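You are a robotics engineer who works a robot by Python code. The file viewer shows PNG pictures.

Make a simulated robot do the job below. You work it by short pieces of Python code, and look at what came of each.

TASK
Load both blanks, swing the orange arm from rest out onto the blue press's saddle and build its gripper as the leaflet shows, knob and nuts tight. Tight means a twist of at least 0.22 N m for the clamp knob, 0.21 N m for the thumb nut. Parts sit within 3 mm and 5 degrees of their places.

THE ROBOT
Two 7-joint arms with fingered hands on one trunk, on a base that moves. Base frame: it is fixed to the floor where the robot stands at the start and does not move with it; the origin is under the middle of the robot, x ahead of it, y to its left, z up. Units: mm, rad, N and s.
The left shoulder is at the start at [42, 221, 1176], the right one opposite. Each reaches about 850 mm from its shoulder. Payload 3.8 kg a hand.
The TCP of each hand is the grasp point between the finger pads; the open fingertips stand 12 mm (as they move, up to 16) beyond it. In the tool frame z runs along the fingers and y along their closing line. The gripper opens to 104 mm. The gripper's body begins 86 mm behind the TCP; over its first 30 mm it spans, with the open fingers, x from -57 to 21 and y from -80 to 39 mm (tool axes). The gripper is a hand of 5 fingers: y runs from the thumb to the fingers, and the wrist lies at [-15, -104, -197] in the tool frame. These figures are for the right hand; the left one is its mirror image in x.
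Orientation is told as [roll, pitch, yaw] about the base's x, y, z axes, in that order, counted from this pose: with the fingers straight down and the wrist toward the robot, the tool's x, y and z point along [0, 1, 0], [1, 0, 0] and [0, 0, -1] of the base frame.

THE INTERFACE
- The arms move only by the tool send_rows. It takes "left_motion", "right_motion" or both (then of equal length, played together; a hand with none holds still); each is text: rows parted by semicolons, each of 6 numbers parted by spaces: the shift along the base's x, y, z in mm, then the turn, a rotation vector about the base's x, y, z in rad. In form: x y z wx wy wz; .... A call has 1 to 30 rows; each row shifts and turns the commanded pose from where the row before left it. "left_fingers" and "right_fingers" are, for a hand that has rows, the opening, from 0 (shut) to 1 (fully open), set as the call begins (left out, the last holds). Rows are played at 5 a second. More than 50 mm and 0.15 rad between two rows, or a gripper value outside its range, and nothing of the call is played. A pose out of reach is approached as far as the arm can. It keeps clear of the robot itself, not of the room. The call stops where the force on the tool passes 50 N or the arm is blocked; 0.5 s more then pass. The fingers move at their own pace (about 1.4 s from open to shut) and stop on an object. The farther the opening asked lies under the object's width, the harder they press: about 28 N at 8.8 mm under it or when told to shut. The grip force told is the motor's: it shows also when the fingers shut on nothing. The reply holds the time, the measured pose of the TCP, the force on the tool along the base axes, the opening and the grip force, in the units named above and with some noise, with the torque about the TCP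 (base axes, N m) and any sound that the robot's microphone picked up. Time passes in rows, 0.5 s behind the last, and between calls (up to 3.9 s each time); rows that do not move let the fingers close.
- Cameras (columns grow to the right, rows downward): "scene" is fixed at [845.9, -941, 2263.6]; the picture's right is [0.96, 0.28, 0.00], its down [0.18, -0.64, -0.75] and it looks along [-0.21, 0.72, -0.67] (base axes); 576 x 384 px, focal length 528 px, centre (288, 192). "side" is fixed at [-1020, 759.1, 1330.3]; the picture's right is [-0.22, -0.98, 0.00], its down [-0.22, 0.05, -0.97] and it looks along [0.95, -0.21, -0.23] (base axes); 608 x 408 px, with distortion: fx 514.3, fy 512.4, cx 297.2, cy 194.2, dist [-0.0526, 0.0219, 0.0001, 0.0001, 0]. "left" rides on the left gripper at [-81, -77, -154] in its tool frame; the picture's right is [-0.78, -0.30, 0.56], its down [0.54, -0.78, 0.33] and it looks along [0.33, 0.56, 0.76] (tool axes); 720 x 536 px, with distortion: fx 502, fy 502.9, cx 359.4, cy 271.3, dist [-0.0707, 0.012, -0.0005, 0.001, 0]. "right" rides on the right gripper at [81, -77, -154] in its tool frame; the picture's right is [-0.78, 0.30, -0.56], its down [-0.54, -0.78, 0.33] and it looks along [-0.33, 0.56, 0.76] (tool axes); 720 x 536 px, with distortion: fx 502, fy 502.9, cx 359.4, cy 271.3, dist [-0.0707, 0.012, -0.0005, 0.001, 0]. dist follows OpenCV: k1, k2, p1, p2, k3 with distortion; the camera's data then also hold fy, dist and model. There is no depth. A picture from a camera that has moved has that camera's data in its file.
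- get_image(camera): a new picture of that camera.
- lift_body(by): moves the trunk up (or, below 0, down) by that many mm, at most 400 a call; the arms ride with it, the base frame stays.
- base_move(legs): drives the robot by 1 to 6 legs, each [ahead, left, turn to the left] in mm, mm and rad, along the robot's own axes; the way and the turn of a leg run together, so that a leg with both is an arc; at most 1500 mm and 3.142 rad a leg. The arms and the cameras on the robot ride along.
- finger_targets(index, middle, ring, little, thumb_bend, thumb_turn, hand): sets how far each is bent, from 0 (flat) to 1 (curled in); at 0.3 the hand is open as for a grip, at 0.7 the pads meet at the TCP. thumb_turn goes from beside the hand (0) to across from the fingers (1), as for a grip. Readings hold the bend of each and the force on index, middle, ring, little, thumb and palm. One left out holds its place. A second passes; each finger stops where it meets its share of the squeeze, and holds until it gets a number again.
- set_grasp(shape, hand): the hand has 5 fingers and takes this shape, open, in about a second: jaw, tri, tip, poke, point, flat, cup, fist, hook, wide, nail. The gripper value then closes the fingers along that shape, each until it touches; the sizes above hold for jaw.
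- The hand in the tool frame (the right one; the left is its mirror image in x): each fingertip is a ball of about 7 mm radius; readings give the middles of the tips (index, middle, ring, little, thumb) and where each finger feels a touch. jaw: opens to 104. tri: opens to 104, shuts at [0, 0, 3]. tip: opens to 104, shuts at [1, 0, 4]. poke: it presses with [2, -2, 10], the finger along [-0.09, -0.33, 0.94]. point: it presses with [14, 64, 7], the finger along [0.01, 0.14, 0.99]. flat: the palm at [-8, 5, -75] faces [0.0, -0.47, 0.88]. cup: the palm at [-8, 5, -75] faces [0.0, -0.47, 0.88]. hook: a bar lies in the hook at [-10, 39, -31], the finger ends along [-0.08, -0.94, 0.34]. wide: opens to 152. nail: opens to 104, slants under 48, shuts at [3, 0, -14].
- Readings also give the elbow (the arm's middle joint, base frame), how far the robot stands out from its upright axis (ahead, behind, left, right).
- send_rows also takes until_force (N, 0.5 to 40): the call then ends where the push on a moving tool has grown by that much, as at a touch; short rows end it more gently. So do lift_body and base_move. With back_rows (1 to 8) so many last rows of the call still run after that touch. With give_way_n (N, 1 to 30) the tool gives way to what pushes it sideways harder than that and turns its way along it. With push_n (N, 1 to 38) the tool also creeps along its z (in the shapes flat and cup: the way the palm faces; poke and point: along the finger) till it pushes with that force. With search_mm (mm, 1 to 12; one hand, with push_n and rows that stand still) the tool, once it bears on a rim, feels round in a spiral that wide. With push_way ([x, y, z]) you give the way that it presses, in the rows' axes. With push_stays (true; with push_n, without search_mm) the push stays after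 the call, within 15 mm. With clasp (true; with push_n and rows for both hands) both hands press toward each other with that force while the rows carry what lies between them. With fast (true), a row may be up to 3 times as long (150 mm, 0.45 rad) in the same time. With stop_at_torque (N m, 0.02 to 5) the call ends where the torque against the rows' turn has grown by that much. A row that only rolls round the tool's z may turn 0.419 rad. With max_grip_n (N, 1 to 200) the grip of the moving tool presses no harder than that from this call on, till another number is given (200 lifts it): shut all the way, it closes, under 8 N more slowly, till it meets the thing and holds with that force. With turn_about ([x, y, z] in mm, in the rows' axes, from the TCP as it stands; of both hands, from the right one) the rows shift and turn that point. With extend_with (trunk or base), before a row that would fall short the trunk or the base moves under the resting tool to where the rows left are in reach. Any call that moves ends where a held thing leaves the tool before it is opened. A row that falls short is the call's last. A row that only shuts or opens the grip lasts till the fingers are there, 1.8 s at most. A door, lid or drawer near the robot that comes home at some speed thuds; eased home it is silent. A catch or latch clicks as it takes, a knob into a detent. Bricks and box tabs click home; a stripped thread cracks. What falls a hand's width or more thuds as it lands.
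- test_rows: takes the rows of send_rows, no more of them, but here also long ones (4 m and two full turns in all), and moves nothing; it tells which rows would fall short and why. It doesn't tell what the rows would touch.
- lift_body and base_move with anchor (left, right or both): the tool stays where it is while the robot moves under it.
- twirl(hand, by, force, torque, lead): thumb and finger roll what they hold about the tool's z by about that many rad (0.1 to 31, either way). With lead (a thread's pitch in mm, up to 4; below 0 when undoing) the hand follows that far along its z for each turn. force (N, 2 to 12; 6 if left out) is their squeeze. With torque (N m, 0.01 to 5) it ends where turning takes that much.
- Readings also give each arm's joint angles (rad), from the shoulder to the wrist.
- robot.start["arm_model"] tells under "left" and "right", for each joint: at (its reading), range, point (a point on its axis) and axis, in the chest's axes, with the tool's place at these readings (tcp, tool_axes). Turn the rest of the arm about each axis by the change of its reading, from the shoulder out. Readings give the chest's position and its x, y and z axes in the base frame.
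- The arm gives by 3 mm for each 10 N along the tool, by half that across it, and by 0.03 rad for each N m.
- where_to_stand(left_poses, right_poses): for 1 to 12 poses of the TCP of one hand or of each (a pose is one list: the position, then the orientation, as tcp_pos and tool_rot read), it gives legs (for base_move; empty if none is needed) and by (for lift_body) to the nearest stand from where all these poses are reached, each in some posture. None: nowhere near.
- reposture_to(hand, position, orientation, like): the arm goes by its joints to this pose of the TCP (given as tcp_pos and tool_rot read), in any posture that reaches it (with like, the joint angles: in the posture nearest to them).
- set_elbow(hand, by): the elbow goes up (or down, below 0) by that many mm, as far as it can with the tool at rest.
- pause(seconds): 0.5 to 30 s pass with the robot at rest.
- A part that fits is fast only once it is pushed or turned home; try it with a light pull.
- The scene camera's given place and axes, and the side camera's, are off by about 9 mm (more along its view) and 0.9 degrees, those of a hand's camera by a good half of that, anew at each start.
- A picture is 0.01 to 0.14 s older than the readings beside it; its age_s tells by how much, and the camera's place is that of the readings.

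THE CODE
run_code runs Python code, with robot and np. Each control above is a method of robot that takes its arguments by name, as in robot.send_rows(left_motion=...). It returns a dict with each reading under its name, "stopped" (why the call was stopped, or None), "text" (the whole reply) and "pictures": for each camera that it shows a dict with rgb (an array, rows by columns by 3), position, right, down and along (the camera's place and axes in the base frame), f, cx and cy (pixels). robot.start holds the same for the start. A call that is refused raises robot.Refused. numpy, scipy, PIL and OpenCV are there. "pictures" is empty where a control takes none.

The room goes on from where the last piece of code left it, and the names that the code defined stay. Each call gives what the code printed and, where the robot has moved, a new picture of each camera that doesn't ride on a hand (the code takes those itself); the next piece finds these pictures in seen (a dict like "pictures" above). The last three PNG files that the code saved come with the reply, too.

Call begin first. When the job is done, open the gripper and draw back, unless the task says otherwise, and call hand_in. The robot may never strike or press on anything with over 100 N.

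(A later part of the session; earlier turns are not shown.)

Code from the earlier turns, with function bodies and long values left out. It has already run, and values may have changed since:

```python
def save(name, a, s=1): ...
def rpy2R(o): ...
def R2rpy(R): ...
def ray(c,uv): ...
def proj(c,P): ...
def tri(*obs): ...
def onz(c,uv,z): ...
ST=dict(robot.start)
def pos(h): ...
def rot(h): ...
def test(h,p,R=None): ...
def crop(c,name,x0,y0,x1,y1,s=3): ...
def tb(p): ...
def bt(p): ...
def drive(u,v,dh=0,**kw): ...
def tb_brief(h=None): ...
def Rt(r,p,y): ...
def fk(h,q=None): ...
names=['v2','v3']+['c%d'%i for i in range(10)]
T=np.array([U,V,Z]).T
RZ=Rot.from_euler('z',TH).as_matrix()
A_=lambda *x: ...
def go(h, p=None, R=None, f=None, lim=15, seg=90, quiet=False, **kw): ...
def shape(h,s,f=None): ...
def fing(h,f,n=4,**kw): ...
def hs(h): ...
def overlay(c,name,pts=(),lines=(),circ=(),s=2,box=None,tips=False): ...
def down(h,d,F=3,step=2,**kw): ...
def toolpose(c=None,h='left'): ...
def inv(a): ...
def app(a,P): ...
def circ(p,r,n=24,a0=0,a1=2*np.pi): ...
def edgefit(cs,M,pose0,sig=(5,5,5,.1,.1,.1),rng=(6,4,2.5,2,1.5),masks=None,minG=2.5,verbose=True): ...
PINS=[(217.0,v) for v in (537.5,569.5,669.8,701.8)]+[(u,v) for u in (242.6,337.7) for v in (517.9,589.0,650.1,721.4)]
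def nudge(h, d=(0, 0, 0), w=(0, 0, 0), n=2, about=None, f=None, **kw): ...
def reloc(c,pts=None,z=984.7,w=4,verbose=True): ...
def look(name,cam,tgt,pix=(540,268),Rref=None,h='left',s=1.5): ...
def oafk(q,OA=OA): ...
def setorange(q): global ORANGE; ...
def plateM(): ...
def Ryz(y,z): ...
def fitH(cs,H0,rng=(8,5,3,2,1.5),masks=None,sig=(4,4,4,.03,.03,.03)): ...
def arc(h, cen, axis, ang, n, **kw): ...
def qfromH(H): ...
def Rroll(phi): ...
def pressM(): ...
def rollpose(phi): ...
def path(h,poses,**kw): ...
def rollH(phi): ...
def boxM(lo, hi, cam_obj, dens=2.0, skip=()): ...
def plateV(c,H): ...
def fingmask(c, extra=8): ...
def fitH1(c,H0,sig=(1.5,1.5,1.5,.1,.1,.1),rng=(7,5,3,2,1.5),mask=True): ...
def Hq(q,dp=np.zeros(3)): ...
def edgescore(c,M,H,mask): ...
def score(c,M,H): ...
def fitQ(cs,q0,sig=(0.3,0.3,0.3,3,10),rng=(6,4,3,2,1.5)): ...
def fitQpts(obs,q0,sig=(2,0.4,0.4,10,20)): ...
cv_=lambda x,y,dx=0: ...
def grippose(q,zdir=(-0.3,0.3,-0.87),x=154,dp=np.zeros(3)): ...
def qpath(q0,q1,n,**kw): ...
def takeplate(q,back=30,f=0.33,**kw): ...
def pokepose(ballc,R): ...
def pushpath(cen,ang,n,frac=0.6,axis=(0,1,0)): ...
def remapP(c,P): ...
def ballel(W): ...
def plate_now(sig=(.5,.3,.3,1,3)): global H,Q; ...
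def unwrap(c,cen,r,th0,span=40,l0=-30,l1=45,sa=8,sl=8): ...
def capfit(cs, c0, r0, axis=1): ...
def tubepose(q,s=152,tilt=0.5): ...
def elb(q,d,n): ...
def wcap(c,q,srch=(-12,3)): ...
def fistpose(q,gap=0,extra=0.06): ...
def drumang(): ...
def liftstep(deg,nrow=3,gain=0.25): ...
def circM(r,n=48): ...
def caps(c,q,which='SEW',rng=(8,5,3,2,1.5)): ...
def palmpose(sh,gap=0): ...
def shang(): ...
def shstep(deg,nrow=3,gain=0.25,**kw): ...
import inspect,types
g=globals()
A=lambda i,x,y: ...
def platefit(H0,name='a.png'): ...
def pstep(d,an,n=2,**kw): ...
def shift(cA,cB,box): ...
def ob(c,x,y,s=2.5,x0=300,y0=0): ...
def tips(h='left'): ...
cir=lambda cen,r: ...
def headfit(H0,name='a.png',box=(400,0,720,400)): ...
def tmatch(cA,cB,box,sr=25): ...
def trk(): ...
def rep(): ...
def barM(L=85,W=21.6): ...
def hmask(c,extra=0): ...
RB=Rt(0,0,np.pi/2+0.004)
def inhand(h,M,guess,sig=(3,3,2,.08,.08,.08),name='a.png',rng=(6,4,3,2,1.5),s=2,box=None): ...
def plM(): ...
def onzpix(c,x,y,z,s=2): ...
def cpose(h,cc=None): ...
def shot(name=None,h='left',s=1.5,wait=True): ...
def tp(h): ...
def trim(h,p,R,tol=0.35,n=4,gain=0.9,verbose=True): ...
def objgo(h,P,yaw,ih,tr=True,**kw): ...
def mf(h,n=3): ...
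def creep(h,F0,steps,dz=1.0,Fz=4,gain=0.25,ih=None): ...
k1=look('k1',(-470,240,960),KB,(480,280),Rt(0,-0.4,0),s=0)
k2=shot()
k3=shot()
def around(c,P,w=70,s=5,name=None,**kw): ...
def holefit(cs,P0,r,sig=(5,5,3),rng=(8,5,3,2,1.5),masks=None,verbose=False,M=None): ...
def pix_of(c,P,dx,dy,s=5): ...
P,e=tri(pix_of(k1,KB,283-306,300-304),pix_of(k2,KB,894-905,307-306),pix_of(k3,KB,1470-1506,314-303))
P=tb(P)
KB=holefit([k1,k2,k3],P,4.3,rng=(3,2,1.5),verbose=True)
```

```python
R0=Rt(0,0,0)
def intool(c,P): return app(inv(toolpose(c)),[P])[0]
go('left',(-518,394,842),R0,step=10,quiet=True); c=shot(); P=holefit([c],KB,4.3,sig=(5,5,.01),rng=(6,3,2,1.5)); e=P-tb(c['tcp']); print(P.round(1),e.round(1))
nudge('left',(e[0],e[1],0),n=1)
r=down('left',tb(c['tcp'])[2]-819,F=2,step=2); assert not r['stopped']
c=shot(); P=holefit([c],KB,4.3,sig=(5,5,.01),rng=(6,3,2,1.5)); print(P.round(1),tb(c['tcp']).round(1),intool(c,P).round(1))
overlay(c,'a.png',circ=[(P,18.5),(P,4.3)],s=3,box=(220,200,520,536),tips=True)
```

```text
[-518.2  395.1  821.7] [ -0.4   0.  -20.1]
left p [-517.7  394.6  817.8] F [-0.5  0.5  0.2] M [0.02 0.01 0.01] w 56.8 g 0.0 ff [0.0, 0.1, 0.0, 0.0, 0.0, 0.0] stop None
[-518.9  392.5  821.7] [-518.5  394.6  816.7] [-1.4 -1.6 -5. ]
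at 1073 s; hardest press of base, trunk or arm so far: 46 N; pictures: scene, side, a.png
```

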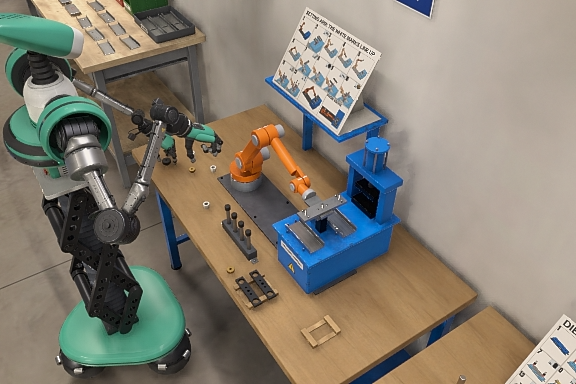

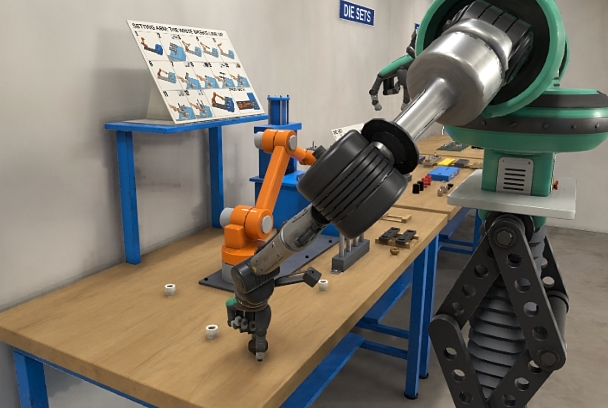

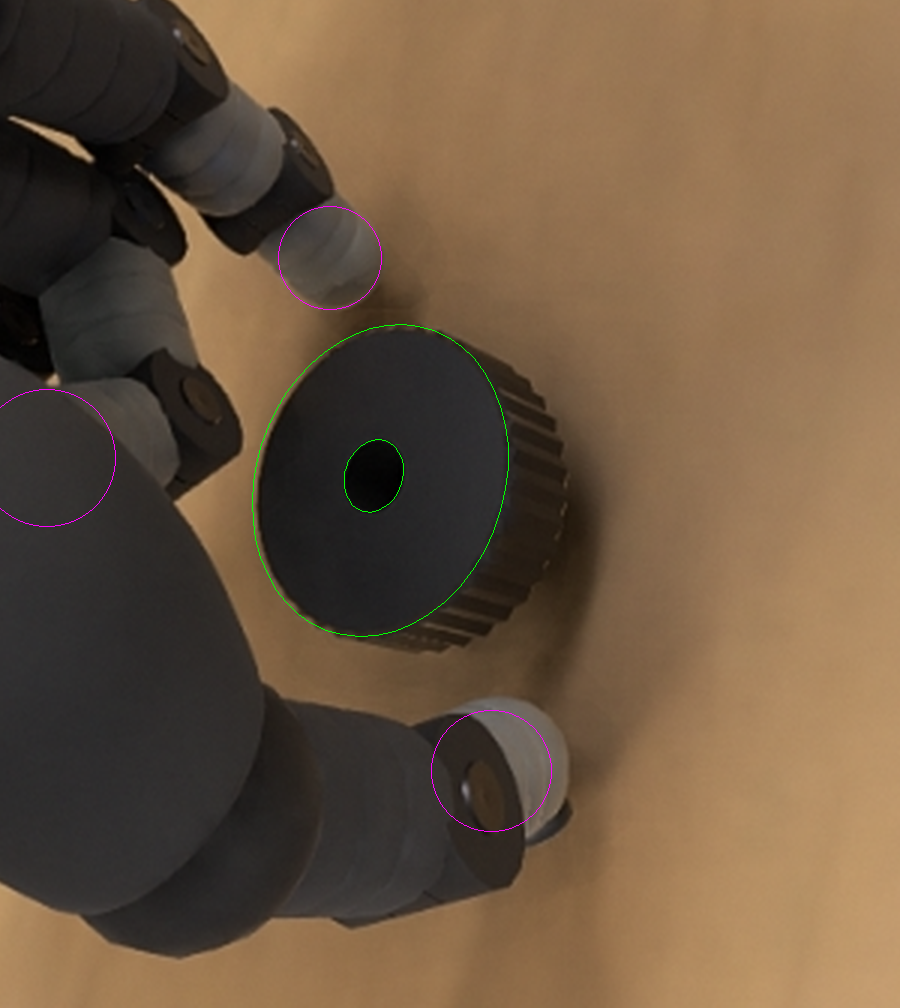

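```python
def poses(h):
    R_,p_=cpose(h); P,Rf=fk(h); return tb(p_),tb(pos(h)),tb(P[-1])
nudge('left',(0.8,-0.6,1.0),n=1); print(np.round(poses('left'),1))
fing('left',0.0,n=7,max_grip_n=4); hs('left')
fing('left',0.0,n=3,max_grip_n=10); hs('left'); print(np.array(ST['left_fingertips'])[[0,4]],ST['left_touch'])
c=shot(); P=holefit([c],KB,4.3,sig=(5,5,.01),rng=(6,3,2,1.5)); print(intool(c,P).round(1),np.round(poses('left'),1))
nudge('left',(0,0,30),n=5); hs('left'); ck=shot(); 
overlay(ck,'a.png',circ=[(app(toolpose(ck),[intool(c,P)])[0],18.5),(app(toolpose(ck),[intool(c,P)])[0],4.3)],s=3,box=(220,200,520,536),tips=True); KIH=intool(c,P)
```

```text
[[-516.6  394.4  818.8]
 [-516.4  393.9  819.2]
 [-515.9  393.9  818.6]]
left p [-516.6  393.8  819. ] F [-0.7 -0.6  0.3] M [ 0.01 -0.02 -0.02] w 32.6 g 4.0 ff [4.5, 0.0, 0.0, 0.0, 4.4, 0.1] stop None
left p [-516.6  393.8  819. ] F [-0.  -0.3  0. ] M [-0.01  0.01  0.  ] w 30.7 g 9.5 ff [10.2, 0.1, 0.0, 0.0, 10.1, 0.0] stop None
[[ -0.7  21.5   3.8]
 [ -0.6 -25.5   3.1]] [[1.7, 18.1, 4.1], None, None, None, [-1.0, -20.3, 3.2]]
[ 0.5  0.1 -3.1] [[-516.7  394.4  818.6]
 [-516.7  393.8  819. ]
 [-515.9  393.3  818.2]]
left p [-515.8  394.5  848.6] F [-0.3 -0.1 -0.5] M [-0.02 -0.02 -0.02] w 30.9 g 10.3 ff [9.6, 0.0, 0.1, 0.1, 9.6, 0.0] stop None
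at 1079 s; hardest press of base, trunk or arm so far: 46 N; pictures: scene, side, a.png
```

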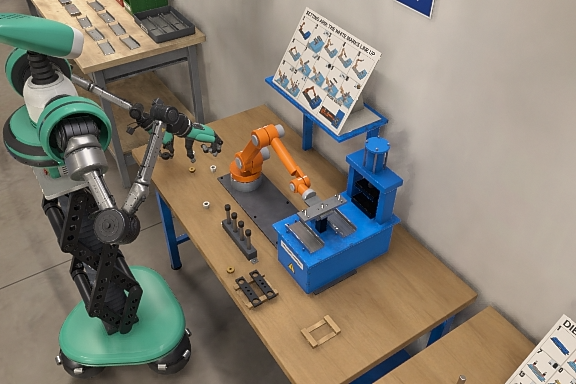

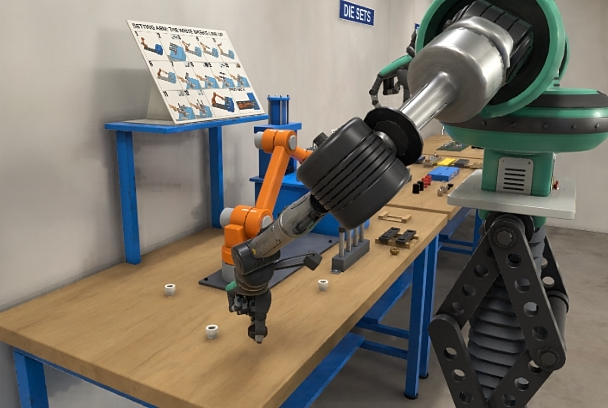

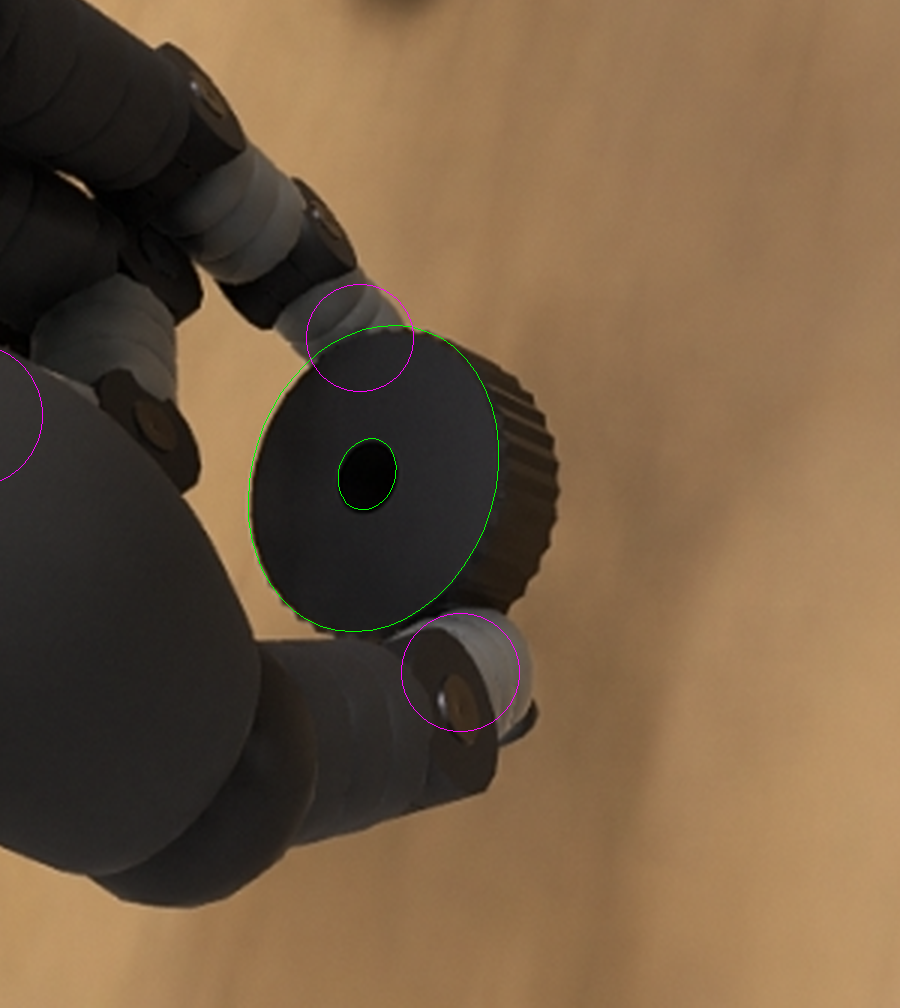

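```python
go('left',(-530,400,1000),R0,step=30,quiet=True); go('left',(-530,420,1230),R0,step=30)
drive(375,10); drive(375,45); tb_brief()
go('left',(215,560,1160),R0,step=25); s1=shot()
go('left',(250,590,1150),Rt(0,0,-0.7),step=25); s2=shot()
go('left',(255,585,1135),R0,step=25); s3=shot(); hs('left')
ST_=[(292.3,619.7,1093.2),(292.3,619.7-66.2,1101.2),(292.3,619.7+66.2,1101.2)]
for c,nm in ((s1,'a'),(s2,'b'),(s3,'c')): overlay(c,nm+'.png',pts=[(*p,984.7) for p in PINS]+ST_,s=2.5,box=(260,0,720,536))
```

```text
left at [-529.5  417.8 1228.2] err 2.9 0.008 clear (435, 'wrist-box3') elb [-802.  100. 1347.] q [0.998, 1.354, -0.791, 2.105, 1.676, -1.175, -0.152]
drive (array([367.436,  11.273]), np.float64(-0.0003386688512243552)) None
drive (array([369.   ,  44.195]), np.float64(0.0036613311487756484)) None
left p [ 143.489  456.193 1226.4  ] F [ 0.2    0.837 -0.6  ] M [ 0.028 -0.002  0.01 ] w 31.2 g 9.8 elb [-128.691  134.838 1343.5  ] q [0.998, 1.354, -0.792, 2.107, 1.676, -1.175, -0.15] stop None
right p [ 719.941  374.995 1246.6  ] F [-0.423  0.029  0.2  ] M [-0.071  0.005  0.01 ] w 53.9 g 0.0 elb [ 850.443   47.737 1228.   ] q [-0.204, 0.993, 0.73, 2.459, 1.183, -1.733, 0.44] stop None
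left at [ 216.7  560.9 1160. ] err 1.9 0.005 clear (175, 'wrist-orange3') elb [ -57.  240. 1285.] q [1.052, 0.871, -0.944, 1.714, 1.375, -1.178, -0.166]
left at [ 250.2  589.6 1151. ] err 1.1 0.005 clear (167, 'wrist-orange4') elb [ -26.  264. 1277.] q [1.089, 0.737, -0.998, 1.632, 1.196, -1.171, 0.052]
left at [ 256.8  585.9 1135.4] err 2.0 0.004 clear (151, 'wrist-orange4') elb [ -24.  268. 1272.] q [1.063, 0.723, -0.995, 1.592, 1.285, -1.143, -0.148]
left p [ 256.8  585.9 1135.7] F [ 0.2  0.3 -0.5] M [-0.   -0.01  0.01] w 30.7 g 9.9 ff [9.5, 0.0, 0.1, 0.1, 9.5, 0.0] stop None
at 1096 s; hardest press of base, trunk or arm so far: 46 N; pictures: scene, side, a.png, b.png, c.png
```

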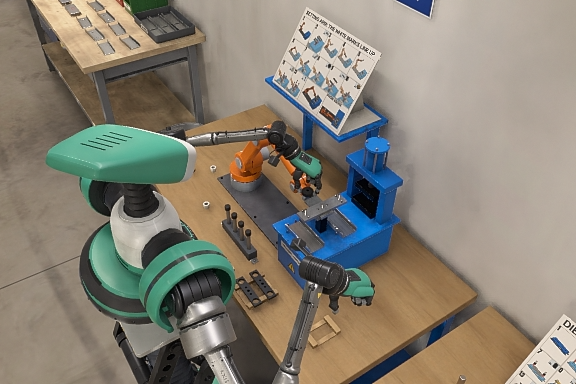

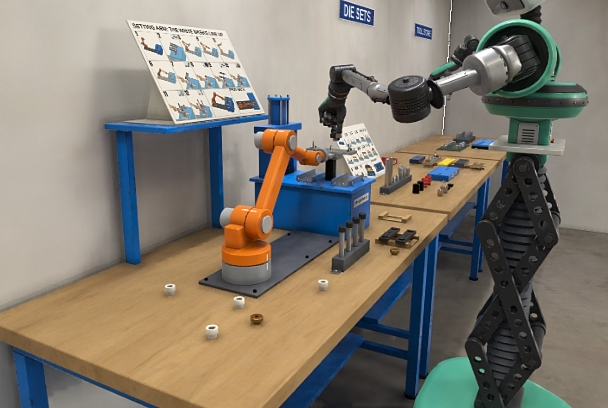

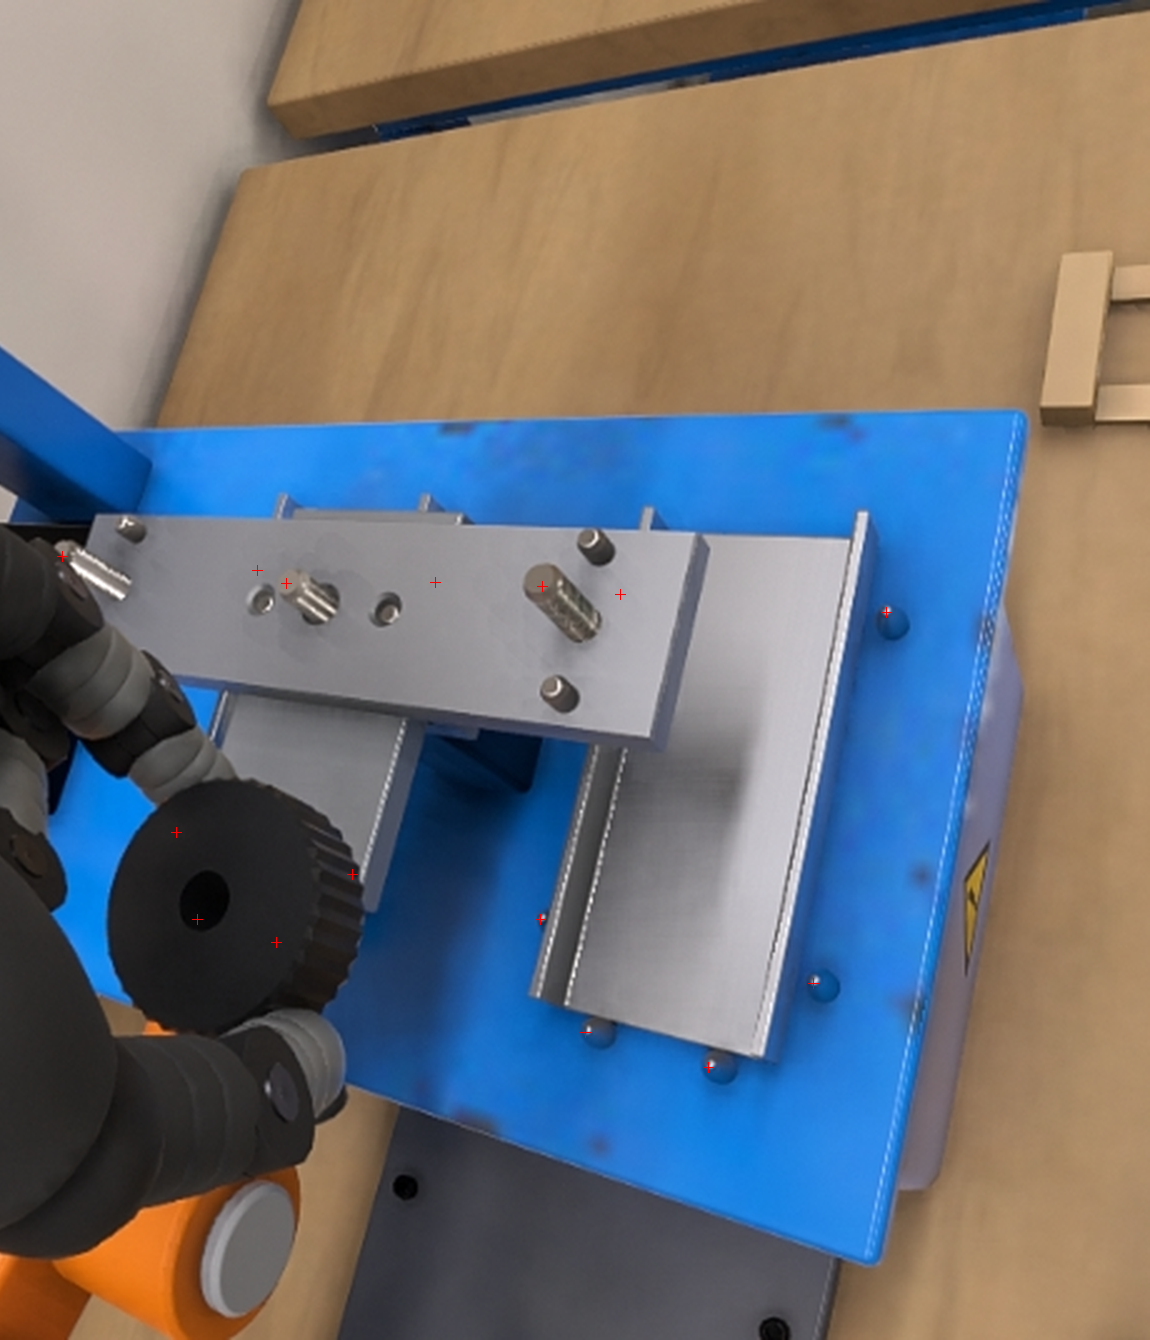

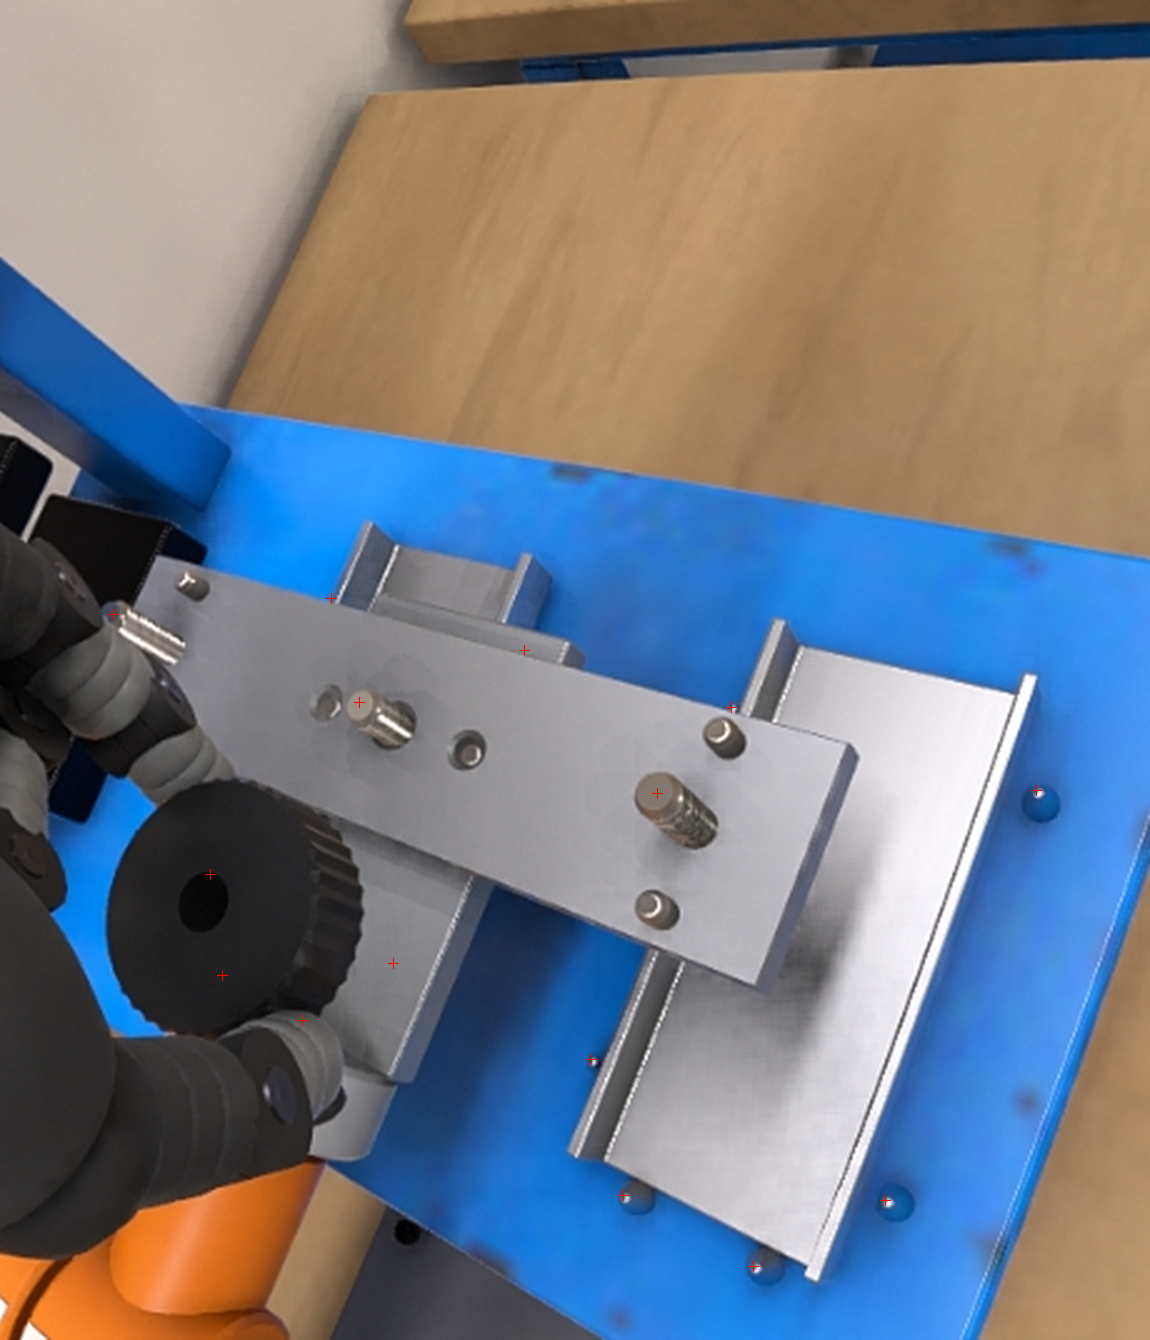

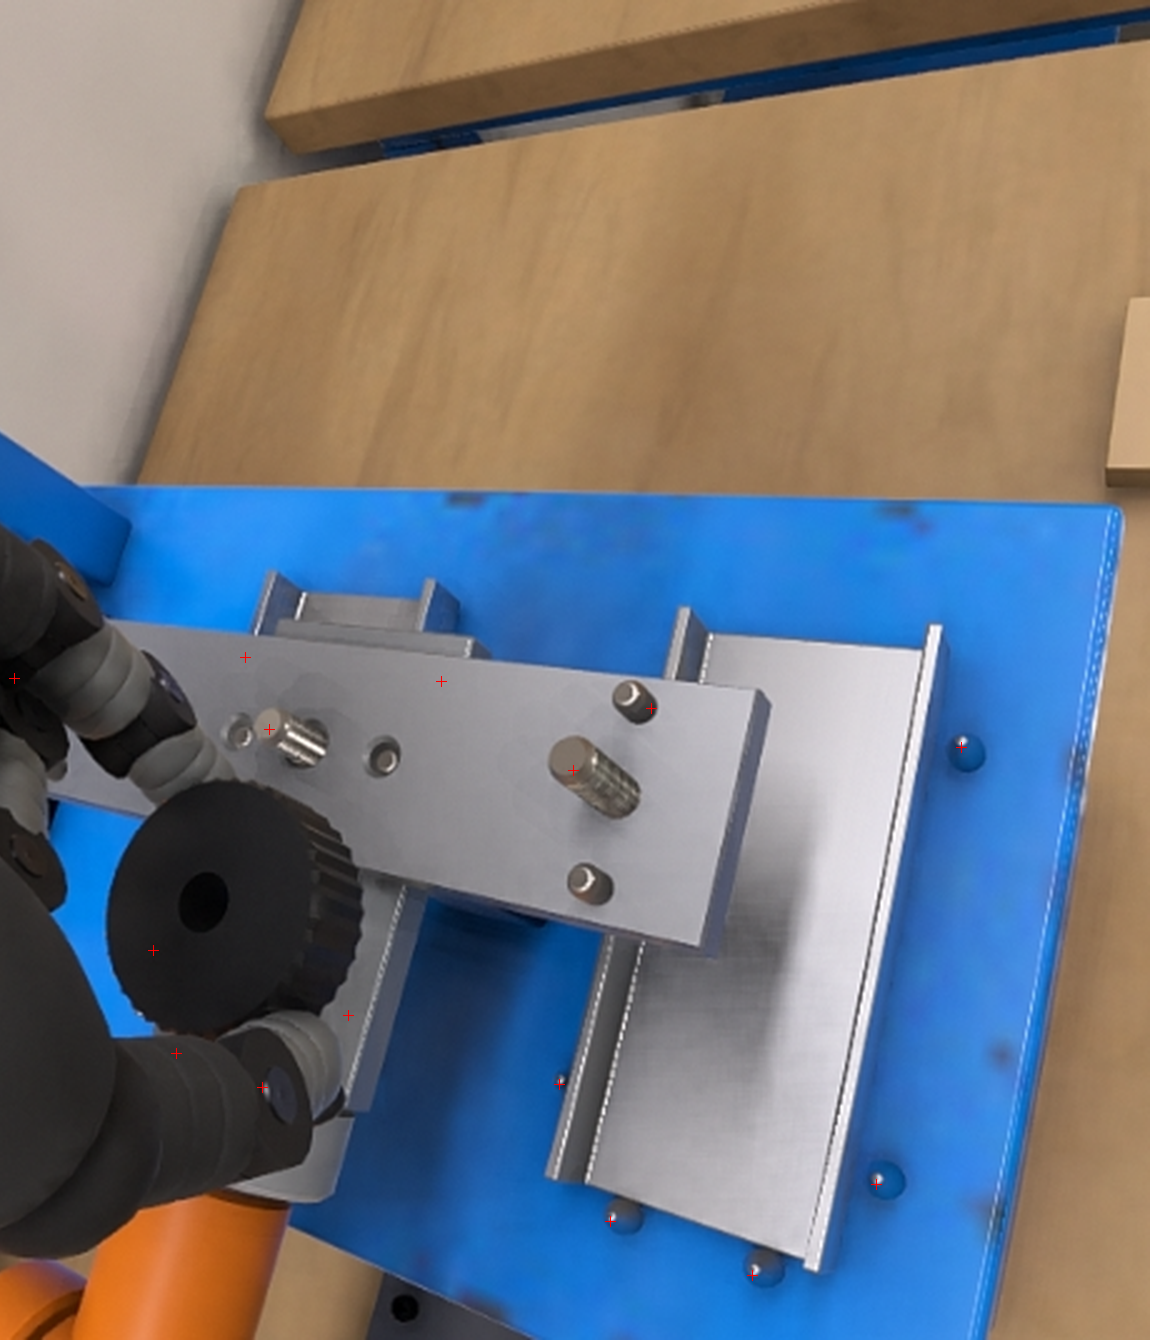

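```python
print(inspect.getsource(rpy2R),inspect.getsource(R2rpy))
R0=np.array([[0,1,0],[1,0,0],[0,0,-1.]])
RD=Rt(0,0,0)
print(R2rpy(RZ.T@rot('left')),R2rpy(RZ.T@cpose('left')[0]),R2rpy(RZ.T@rot('right')),R2rpy(RZ.T@cpose('right')[0]))
import dis
used=set()
for k_,v in g.items():
    if isinstance(v,types.FunctionType) and v.__globals__ is g:
        def names(co):
            s={i.argval for i in dis.get_instructions(co) if i.opname=='LOAD_GLOBAL'}
            for c_ in co.co_consts:
                if isinstance(c_,types.CodeType): s|=names(c_)
            return s
        used|=names(v.__code__)
print(sorted(n for n in used if n in g and not isinstance(g[n],(types.FunctionType,types.ModuleType,type))))
```

```text
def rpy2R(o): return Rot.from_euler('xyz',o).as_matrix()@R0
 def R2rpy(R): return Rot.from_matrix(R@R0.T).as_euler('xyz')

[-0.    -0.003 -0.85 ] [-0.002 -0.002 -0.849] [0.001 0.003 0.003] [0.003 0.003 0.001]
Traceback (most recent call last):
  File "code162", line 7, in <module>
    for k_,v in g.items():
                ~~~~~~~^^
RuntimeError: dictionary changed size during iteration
at 1096 s; hardest press of base, trunk or arm so far: 46 N; pictures: none, as the robot has not moved
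```

```python
used=set()
def names(co):
    s={i.argval for i in dis.get_instructions(co) if i.opname=='LOAD_GLOBAL'}
    for c_ in co.co_consts:
        if isinstance(c_,types.CodeType): s|=names(c_)
    return s
for k_,v in list(g.items()):
    if isinstance(v,types.FunctionType) and v.__globals__ is g: used|=names(v.__code__)
print(sorted(n for n in used if n in g and not isinstance(g[n],(types.FunctionType,types.ModuleType,type))))
def ob(c,x,y,s=2.5,x0=260,y0=0): return (c,((x+.5)/s-.5+x0,(y+.5)/s-.5+y0))
SR_=[reloc(dict(c)) for c in (s1,s2,s3)]
for cs_ in ((s1,s2,s3),SR_):
  a,b,cc=cs_
  for nm,o in dict(stud=[ob(a,293,584),ob(b,361,704),ob(cc,268,723)],near=[ob(a,541,580),ob(b,655,792),ob(cc,569,757)],far=[ob(a,66,553),ob(b,113,614)],
      dR=[ob(a,589,541),ob(b,718,732),ob(cc,626,695)],dL=[ob(a,552,687),ob(b,651,904),ob(cc,583,878)],cR=[ob(a,699,534),ob(b,848,744),ob(cc,759,691)],cL=[ob(a,654,736),ob(b,756,984),ob(cc,704,944)]).items():
    P,e=tri(*o); print(nm,tb(P).round(1),e,'| on z',[tb(onz(c_,uv,{'stud':1093.2,'near':1101.2,'far':1101.2,'dR':1086.5,'dL':1086.5}.get(nm,1079.2)))[:2].round(1).tolist() for c_,uv in o])
```

```text
['AM', 'BH', 'BL', 'BOXES', 'BW', 'CAMP', 'CAMR', 'CV', 'E', 'H', 'HE', 'J_', 'KN', 'LN', 'LV', 'OA', 'ORANGE', 'PALM', 'PINS', 'PL0', 'PL1', 'PT', 'PW', 'Q', 'R0', 'RZ', 'ST', 'SV', 'S_', 'T', 'TH', 'TIP', 'Z', 'a', 'ax0', 'bc', 'cR0', 'cs', 'k', 'msk', 'robot', 'sift']
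reloc 5 [ 0.931  0.033 -1.142 -0.    -0.     0.003] [-0.2  0.1 -0.2  0.2  0.1 -0.1 -0.   0.1  0.2 -1. ]
reloc 7 [-0.334 -0.509 -0.915 -0.001 -0.     0.   ] [-0.2 -0.1 -0.2  0.   0.  -0.   0.2 -0.1  0.   0.2  1.2 -1.6 -0.7  0.3]
reloc 5 [ 1.207 -0.029 -0.503 -0.001  0.001  0.001] [-0.   0.2  0.2 -0.2 -0.   0.   0.2  0.6 -2.1 -1.8]
stud [ 292.7  619.2 1093.1] [1.0, 0.6, 1.3] | on z [[292.2, 617.9], [292.1, 619.1], [293.6, 620.4]]
near [ 292.5  552.8 1104.6] [0.4, 0.7, 1.0] | on z [[293.6, 554.1], [292.4, 554.0], [294.3, 554.8]]
far [ 292.1  682.3 1104.2] [0.4, 0.4] | on z [[293.3, 685.2], [292.5, 686.0]]
dR [ 308.3  553.  1088.2] [0.4, 0.7, 1.1] | on z [[308.6, 553.5], [308.0, 553.3], [309.9, 554.2]]
dL [ 276.9  552.6 1088.8] [0.3, 0.6, 0.9] | on z [[277.2, 553.6], [276.4, 553.1], [278.1, 553.9]]
cR [ 314.3  534.4 1080. ] [0.4, 0.7, 1.0] | on z [[314.3, 534.4], [313.8, 534.6], [315.5, 535.0]]
cL [ 271.7  533.8 1081.2] [0.5, 0.9, 1.0] | on z [[272.1, 534.1], [270.9, 534.6], [272.9, 534.7]]
stud [ 293.   621.8 1090.7] [0.9, 0.1, 0.8] | on z [[292.0, 618.7], [292.6, 620.2], [292.5, 620.8]]
near [ 292.9  554.5 1101.9] [0.2, 0.1, 0.2] | on z [[293.2, 554.6], [292.9, 554.8], [293.1, 555.0]]
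far [ 293.   686.4 1101.7] [0.4, 0.4] | on z [[293.2, 686.4], [293.1, 687.5]]
dR [ 309.   554.8 1085. ] [0.1, 0.2, 0.3] | on z [[308.2, 553.9], [308.5, 554.0], [308.8, 554.4]]
dL [ 276.9  554.2 1086.1] [0.1, 0.1, 0.1] | on z [[276.7, 554.1], [276.9, 553.9], [276.9, 554.1]]
cR [ 315.1  535.8 1076.5] [0.2, 0.2, 0.1] | on z [[313.9, 534.6], [314.3, 535.2], [314.4, 535.1]]
cL [ 271.6  535.1 1078.3] [0.3, 0.4, 0.1] | on z [[271.5, 534.5], [271.3, 535.3], [271.6, 534.8]]
at 1096 s; hardest press of base, trunk or arm so far: 46 N; pictures: none, as the robot has not moved
```

```python
RK=Rt(0,0,-0.85)
def inh_round(h,P_in,r,rng=(5,3,2,1.5),c=None):
    c=shot(None,h) if c is None else c
    tpz=toolpose(c); P0=app(tpz,[P_in])[0]; P=holefit([c],P0,r,sig=(3,3,.01),rng=rng); return intool(c,P),P,c
KIH,P,c=inh_round('left',KIH,4.3); print(KIH)
SP0=A_(292.6,619.8,1093.2)
def over(h,Ptop,ih,R,**kw):
    return Ptop-(T.T@R)@ih
go('left',over('left',SP0+A_(0,0,38),KIH,RK),RK,step=15,quiet=True)
go('left',over('left',SP0+A_(0,0,25.5),KIH,RK),RK,step=6,quiet=True); print(np.round(poses('left'),1),over('left',SP0+A_(0,0,25.5),KIH,RK))
shape('right','fist'); go('right',(530,480,1180),Rt(0.15,-0.2,0.2))
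cR=look('rl',(445,450,1165),(295,619,1100),(170,160),Rt(0,0,0.2),h='right',s=0); crop(cR,'a.png',40,40,300,270,4)
KIH,P,c=inh_round('left',KIH,4.3); print(KIH,P); c=reloc(c); print(app(toolpose(None,'left'),[KIH]))
```

```text
[ 1.275 -0.637 -3.097]
[[ 294.4  618.4 1115.2]
 [ 293.4  618.8 1115. ]
 [ 292.4  619.  1115.7]] [ 293.92   619.262 1115.603]
right at [ 528.5  480.  1180. ] err 1.5 0.011 clear (348, 'wrist-box0') elb [ 829.  144. 1220.] q [0.377, 0.956, -0.374, 2.342, 0.752, -1.25, 0.726]
rl tcp [ 409.  609. 1067.] [ 0.391 -0.611  0.321]
right at [ 408.6  610.7 1068.4] err 1.9 0.004 clear (152, 'wrist-box0') elb [ 735.  187. 1155.] q [0.461, 0.574, -0.731, 1.646, 0.709, -0.321, 0.344]
[ 1.225 -0.636 -3.097] [ 292.411  619.059 1116.878]
reloc 3 [ 0.422 -0.187 -1.215 -0.    -0.     0.   ] [-0.2  0.   0.1 -0.1  0.   0. ]
[[ 292.378  619.573 1118.196]]
at 1108 s; hardest press of base, trunk or arm so far: 46 N; pictures: scene, side, a.png
```

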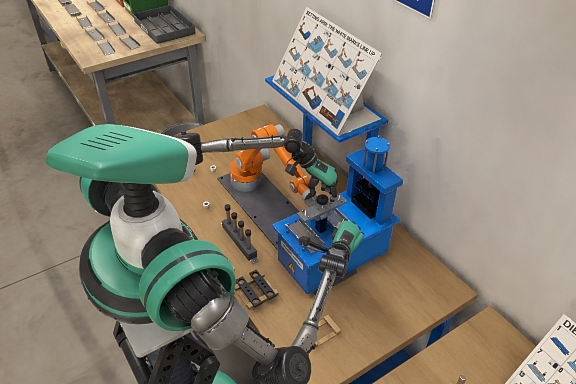

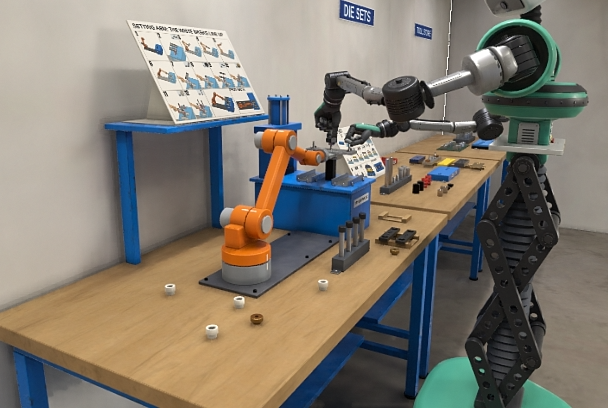

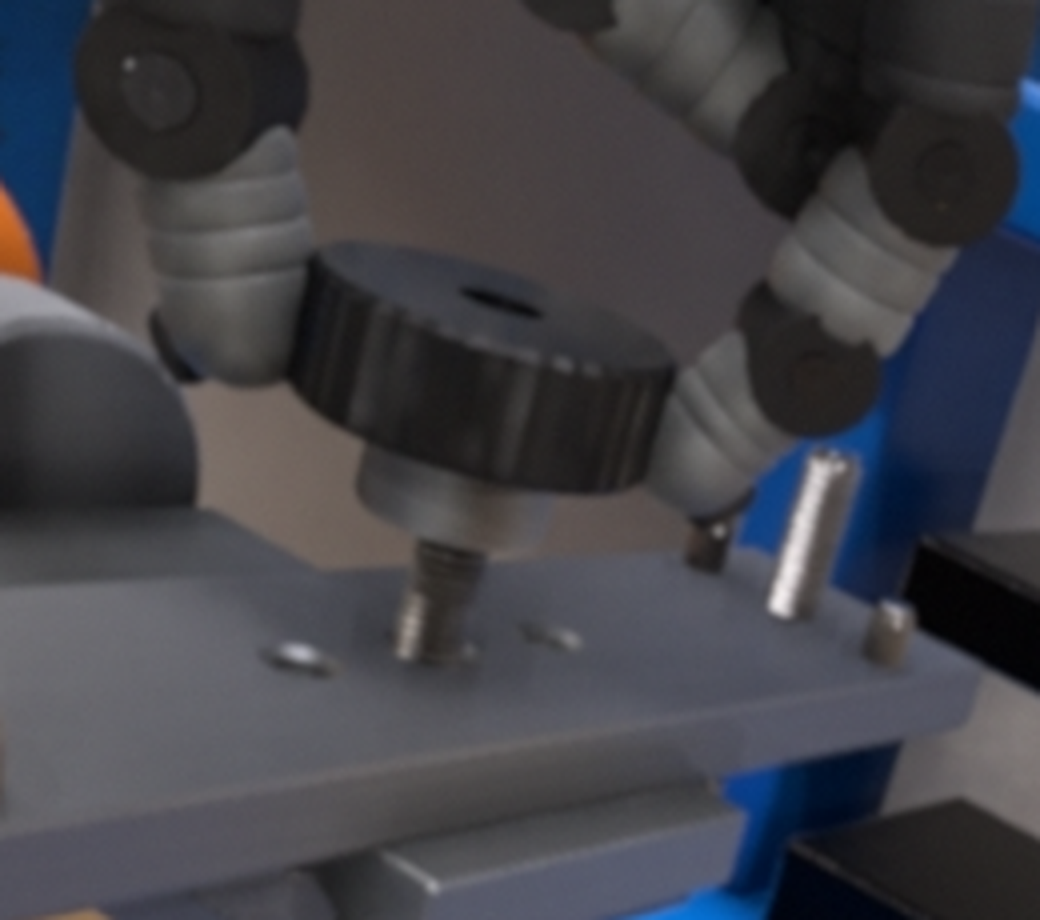

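```python
base=tb(onz(cR,(40+437/4,40+655/4),1079.2)); print(base)
def vline(P,z0,z1): return [(P[0],P[1],z0),(P[0],P[1],z1)]
o,d=ray(cR,(40+437/4,40+655/4)); t=(bt(A_(289.5,619.8,1079.2))-o)@d; B_=tb(o+d*t); print(B_)
overlay(cR,'a.png',lines=[vline(B_,B_[2],B_[2]+45)],circ=[(B_+A_(0,0,38.5),18.5),(B_+A_(0,0,38.5),4.3),(B_+A_(0,0,24.5),18.5),(B_+A_(0,0,17),10),(B_,5.25)],s=6,box=(90,80,250,220))
```

```text
[ 287.029  624.583 1079.2  ]
[ 290.121  621.212 1080.885]
at 1108 s; hardest press of base, trunk or arm so far: 46 N; pictures: a.png
```

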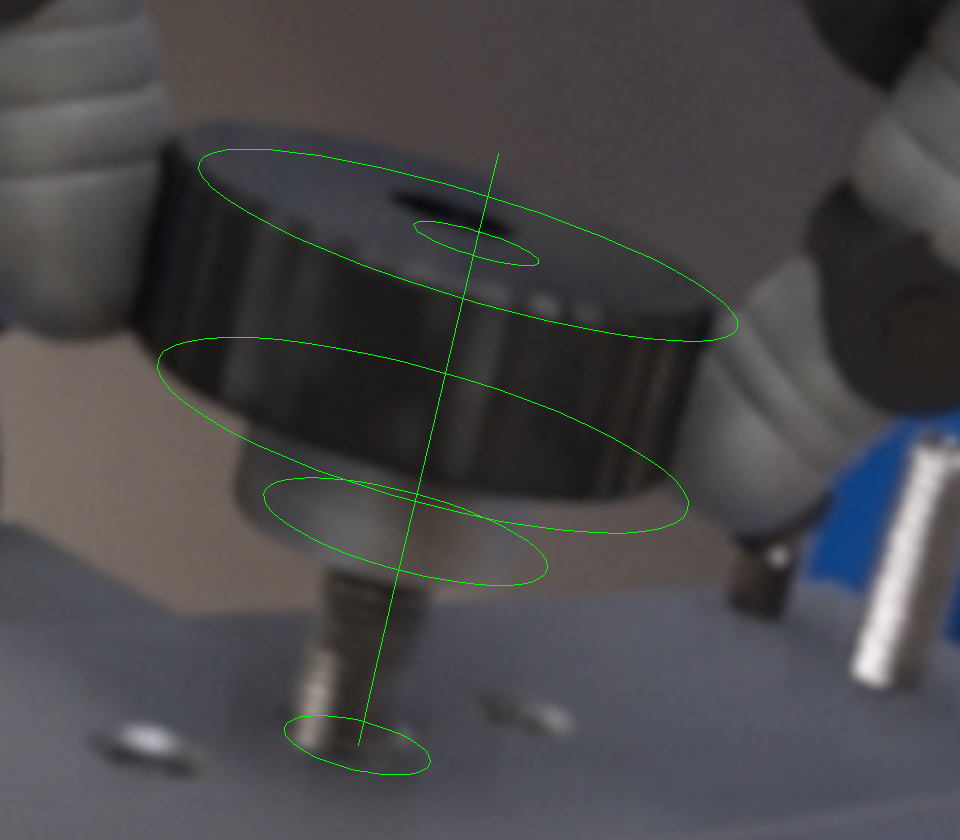

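```python
nudge('left',(0.75,0.7,0),n=1)
F0=mf('left',4); print(F0,np.round(poses('left'),1))
r=down('left',9,F=1.8,step=0.75); print(mf('left')-F0,np.round(poses('left'),1))
def sideview(name='a.png',box=(90,80,250,220),s=6,dz=()):
    c=shot(None,'right',wait=False); overlay(c,name,s=s,box=box); return c
cR1=sideview(); print(tmatch(cR,cR1,(115,100,205,160))-tmatch(cR,cR1,(230,140,280,215)))
```

```text
[-0.066  0.075 -0.53 ] [[ 293.4  620.3 1114.4]
 [ 293.8  619.2 1114.3]
 [ 294.1  620.1 1114.8]]
left p [ 293.3  619.7 1104.2] F [-1.2 -0.9  0.3] M [-0.02 -0.03  0.02] w 30.6 g 10.8 ff [9.0, 0.0, 0.0, 0.1, 10.3, 0.0] stop stopped in row 12 (left hand): the force on the tool changed by as much as was asked; the commanded pose now lies on the row's line, as far along as the tool got
[-0.989 -0.676  0.81 ] [[ 293.5  620.3 1104.9]
 [ 293.3  619.8 1104.2]
 [ 294.1  620.  1104.1]]
[-2.827 22.226]
at 1113 s; hardest press of base, trunk or arm so far: 46 N; pictures: scene, side, a.png
```

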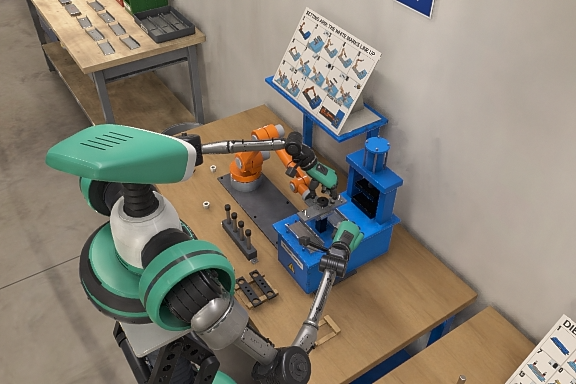

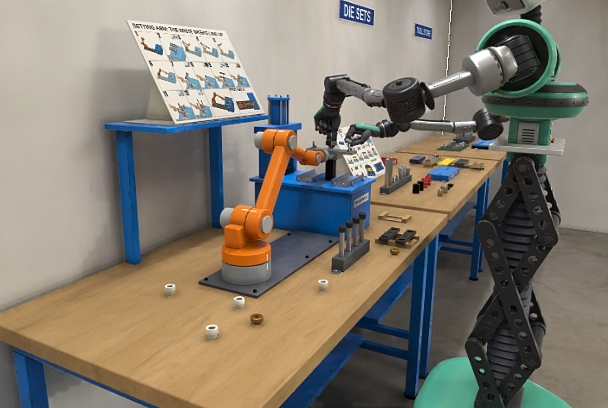

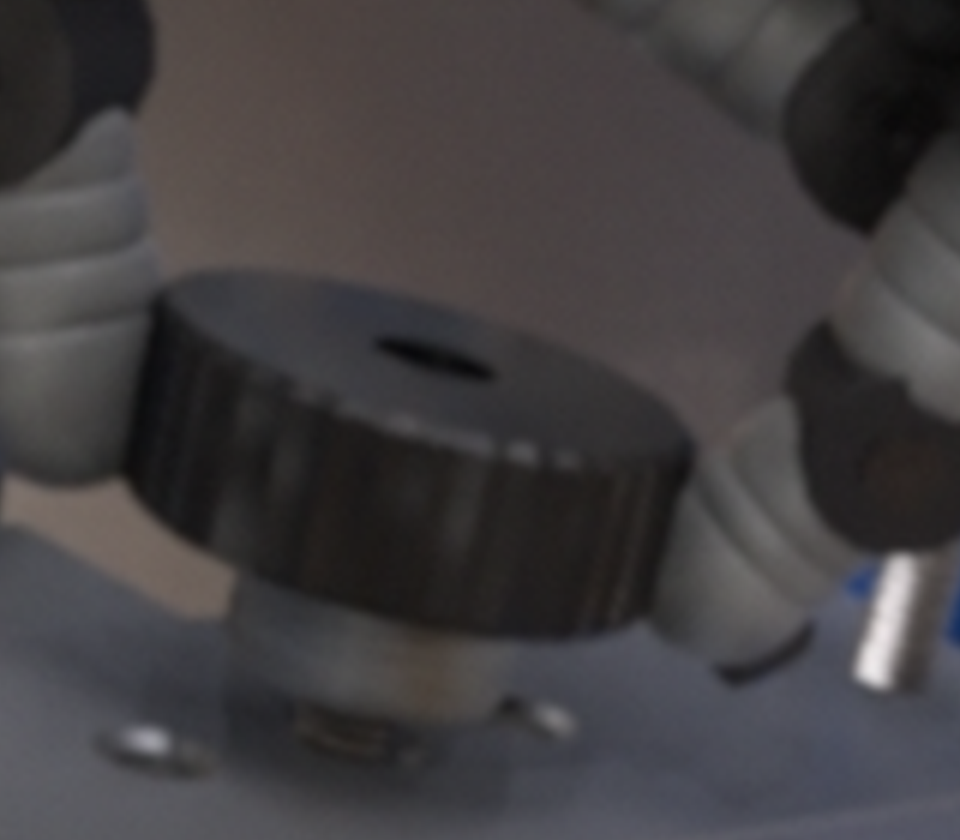

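```python
creep('left',F0,6,dz=0.7,Fz=2.5)
cR1=sideview(); print(tmatch(cR,cR1,(115,100,205,160),35)-tmatch(cR,cR1,(230,140,280,215))); print(ST['text'][-900:])
```

```text
[ 293.5  620.3 1104.9] F [-0.8 -0.8  1. ] M [ 0.03 -0.   -0.01] [9.0, 0.0, 0.0, 0.0, 10.3, 0.1] None
[ 293.4  620.3 1104.5] F [-0.2 -0.6  3.1] M [ 0.01 -0.    0.03] [9.5, 0.0, 0.0, 0.0, 10.3, 0.0] None
[-2.37  22.566]
0.393, -0.615, 1.175]
right_force: [-1.3, 0.1, 0.3]
right_mean force: [0.39, 0.07, -0.14]
right_moment: [0.01, 0.01, 0.02]
right_width: 0.0
right_grasp_force: 0.0
right_shape: fist
right_bend: [1.0, 1.0, 1.0, 1.0, 0.86, 0.84]
right_finger forces: [0.1, 0.0, 0.0, 0.1, 0.0, 0.0]
right_fingertips: [[6.1, -5.2, -58.5], [-9.9, -7.1, -56.2], [-23.9, -9.7, -63.9], [-37.1, -9.5, -66.3], [20.3, 18.6, -19.7]]
right_joint angles: [0.459, 0.574, -0.73, 1.648, 0.707, -0.323, 0.344]
right_elbow: [677.6, -341.6, 1155.4]
left joints allow a turn about the tool's z of: [1.047, -2.443]
trunk travel left (down, up): [-443.0, 13.0]
robot x, y, heading: [306.9, -209.3, 0.858]
stands out: [639.0, 367.0, 430.0, 443.0]
chest position: [289.5, -233.9, 1373.4]
chest axes: [[0.6554, 0.7553, -0.0006], [-0.7553, 0.6554, -0.0001], [0.0004, 0.0005, 1.0]]
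hardest press of base, trunk or arm so far: 46 N
stops so far: 1
at 1116 s; hardest press of base, trunk or arm so far: 46 N; pictures: scene, side, a.png
```

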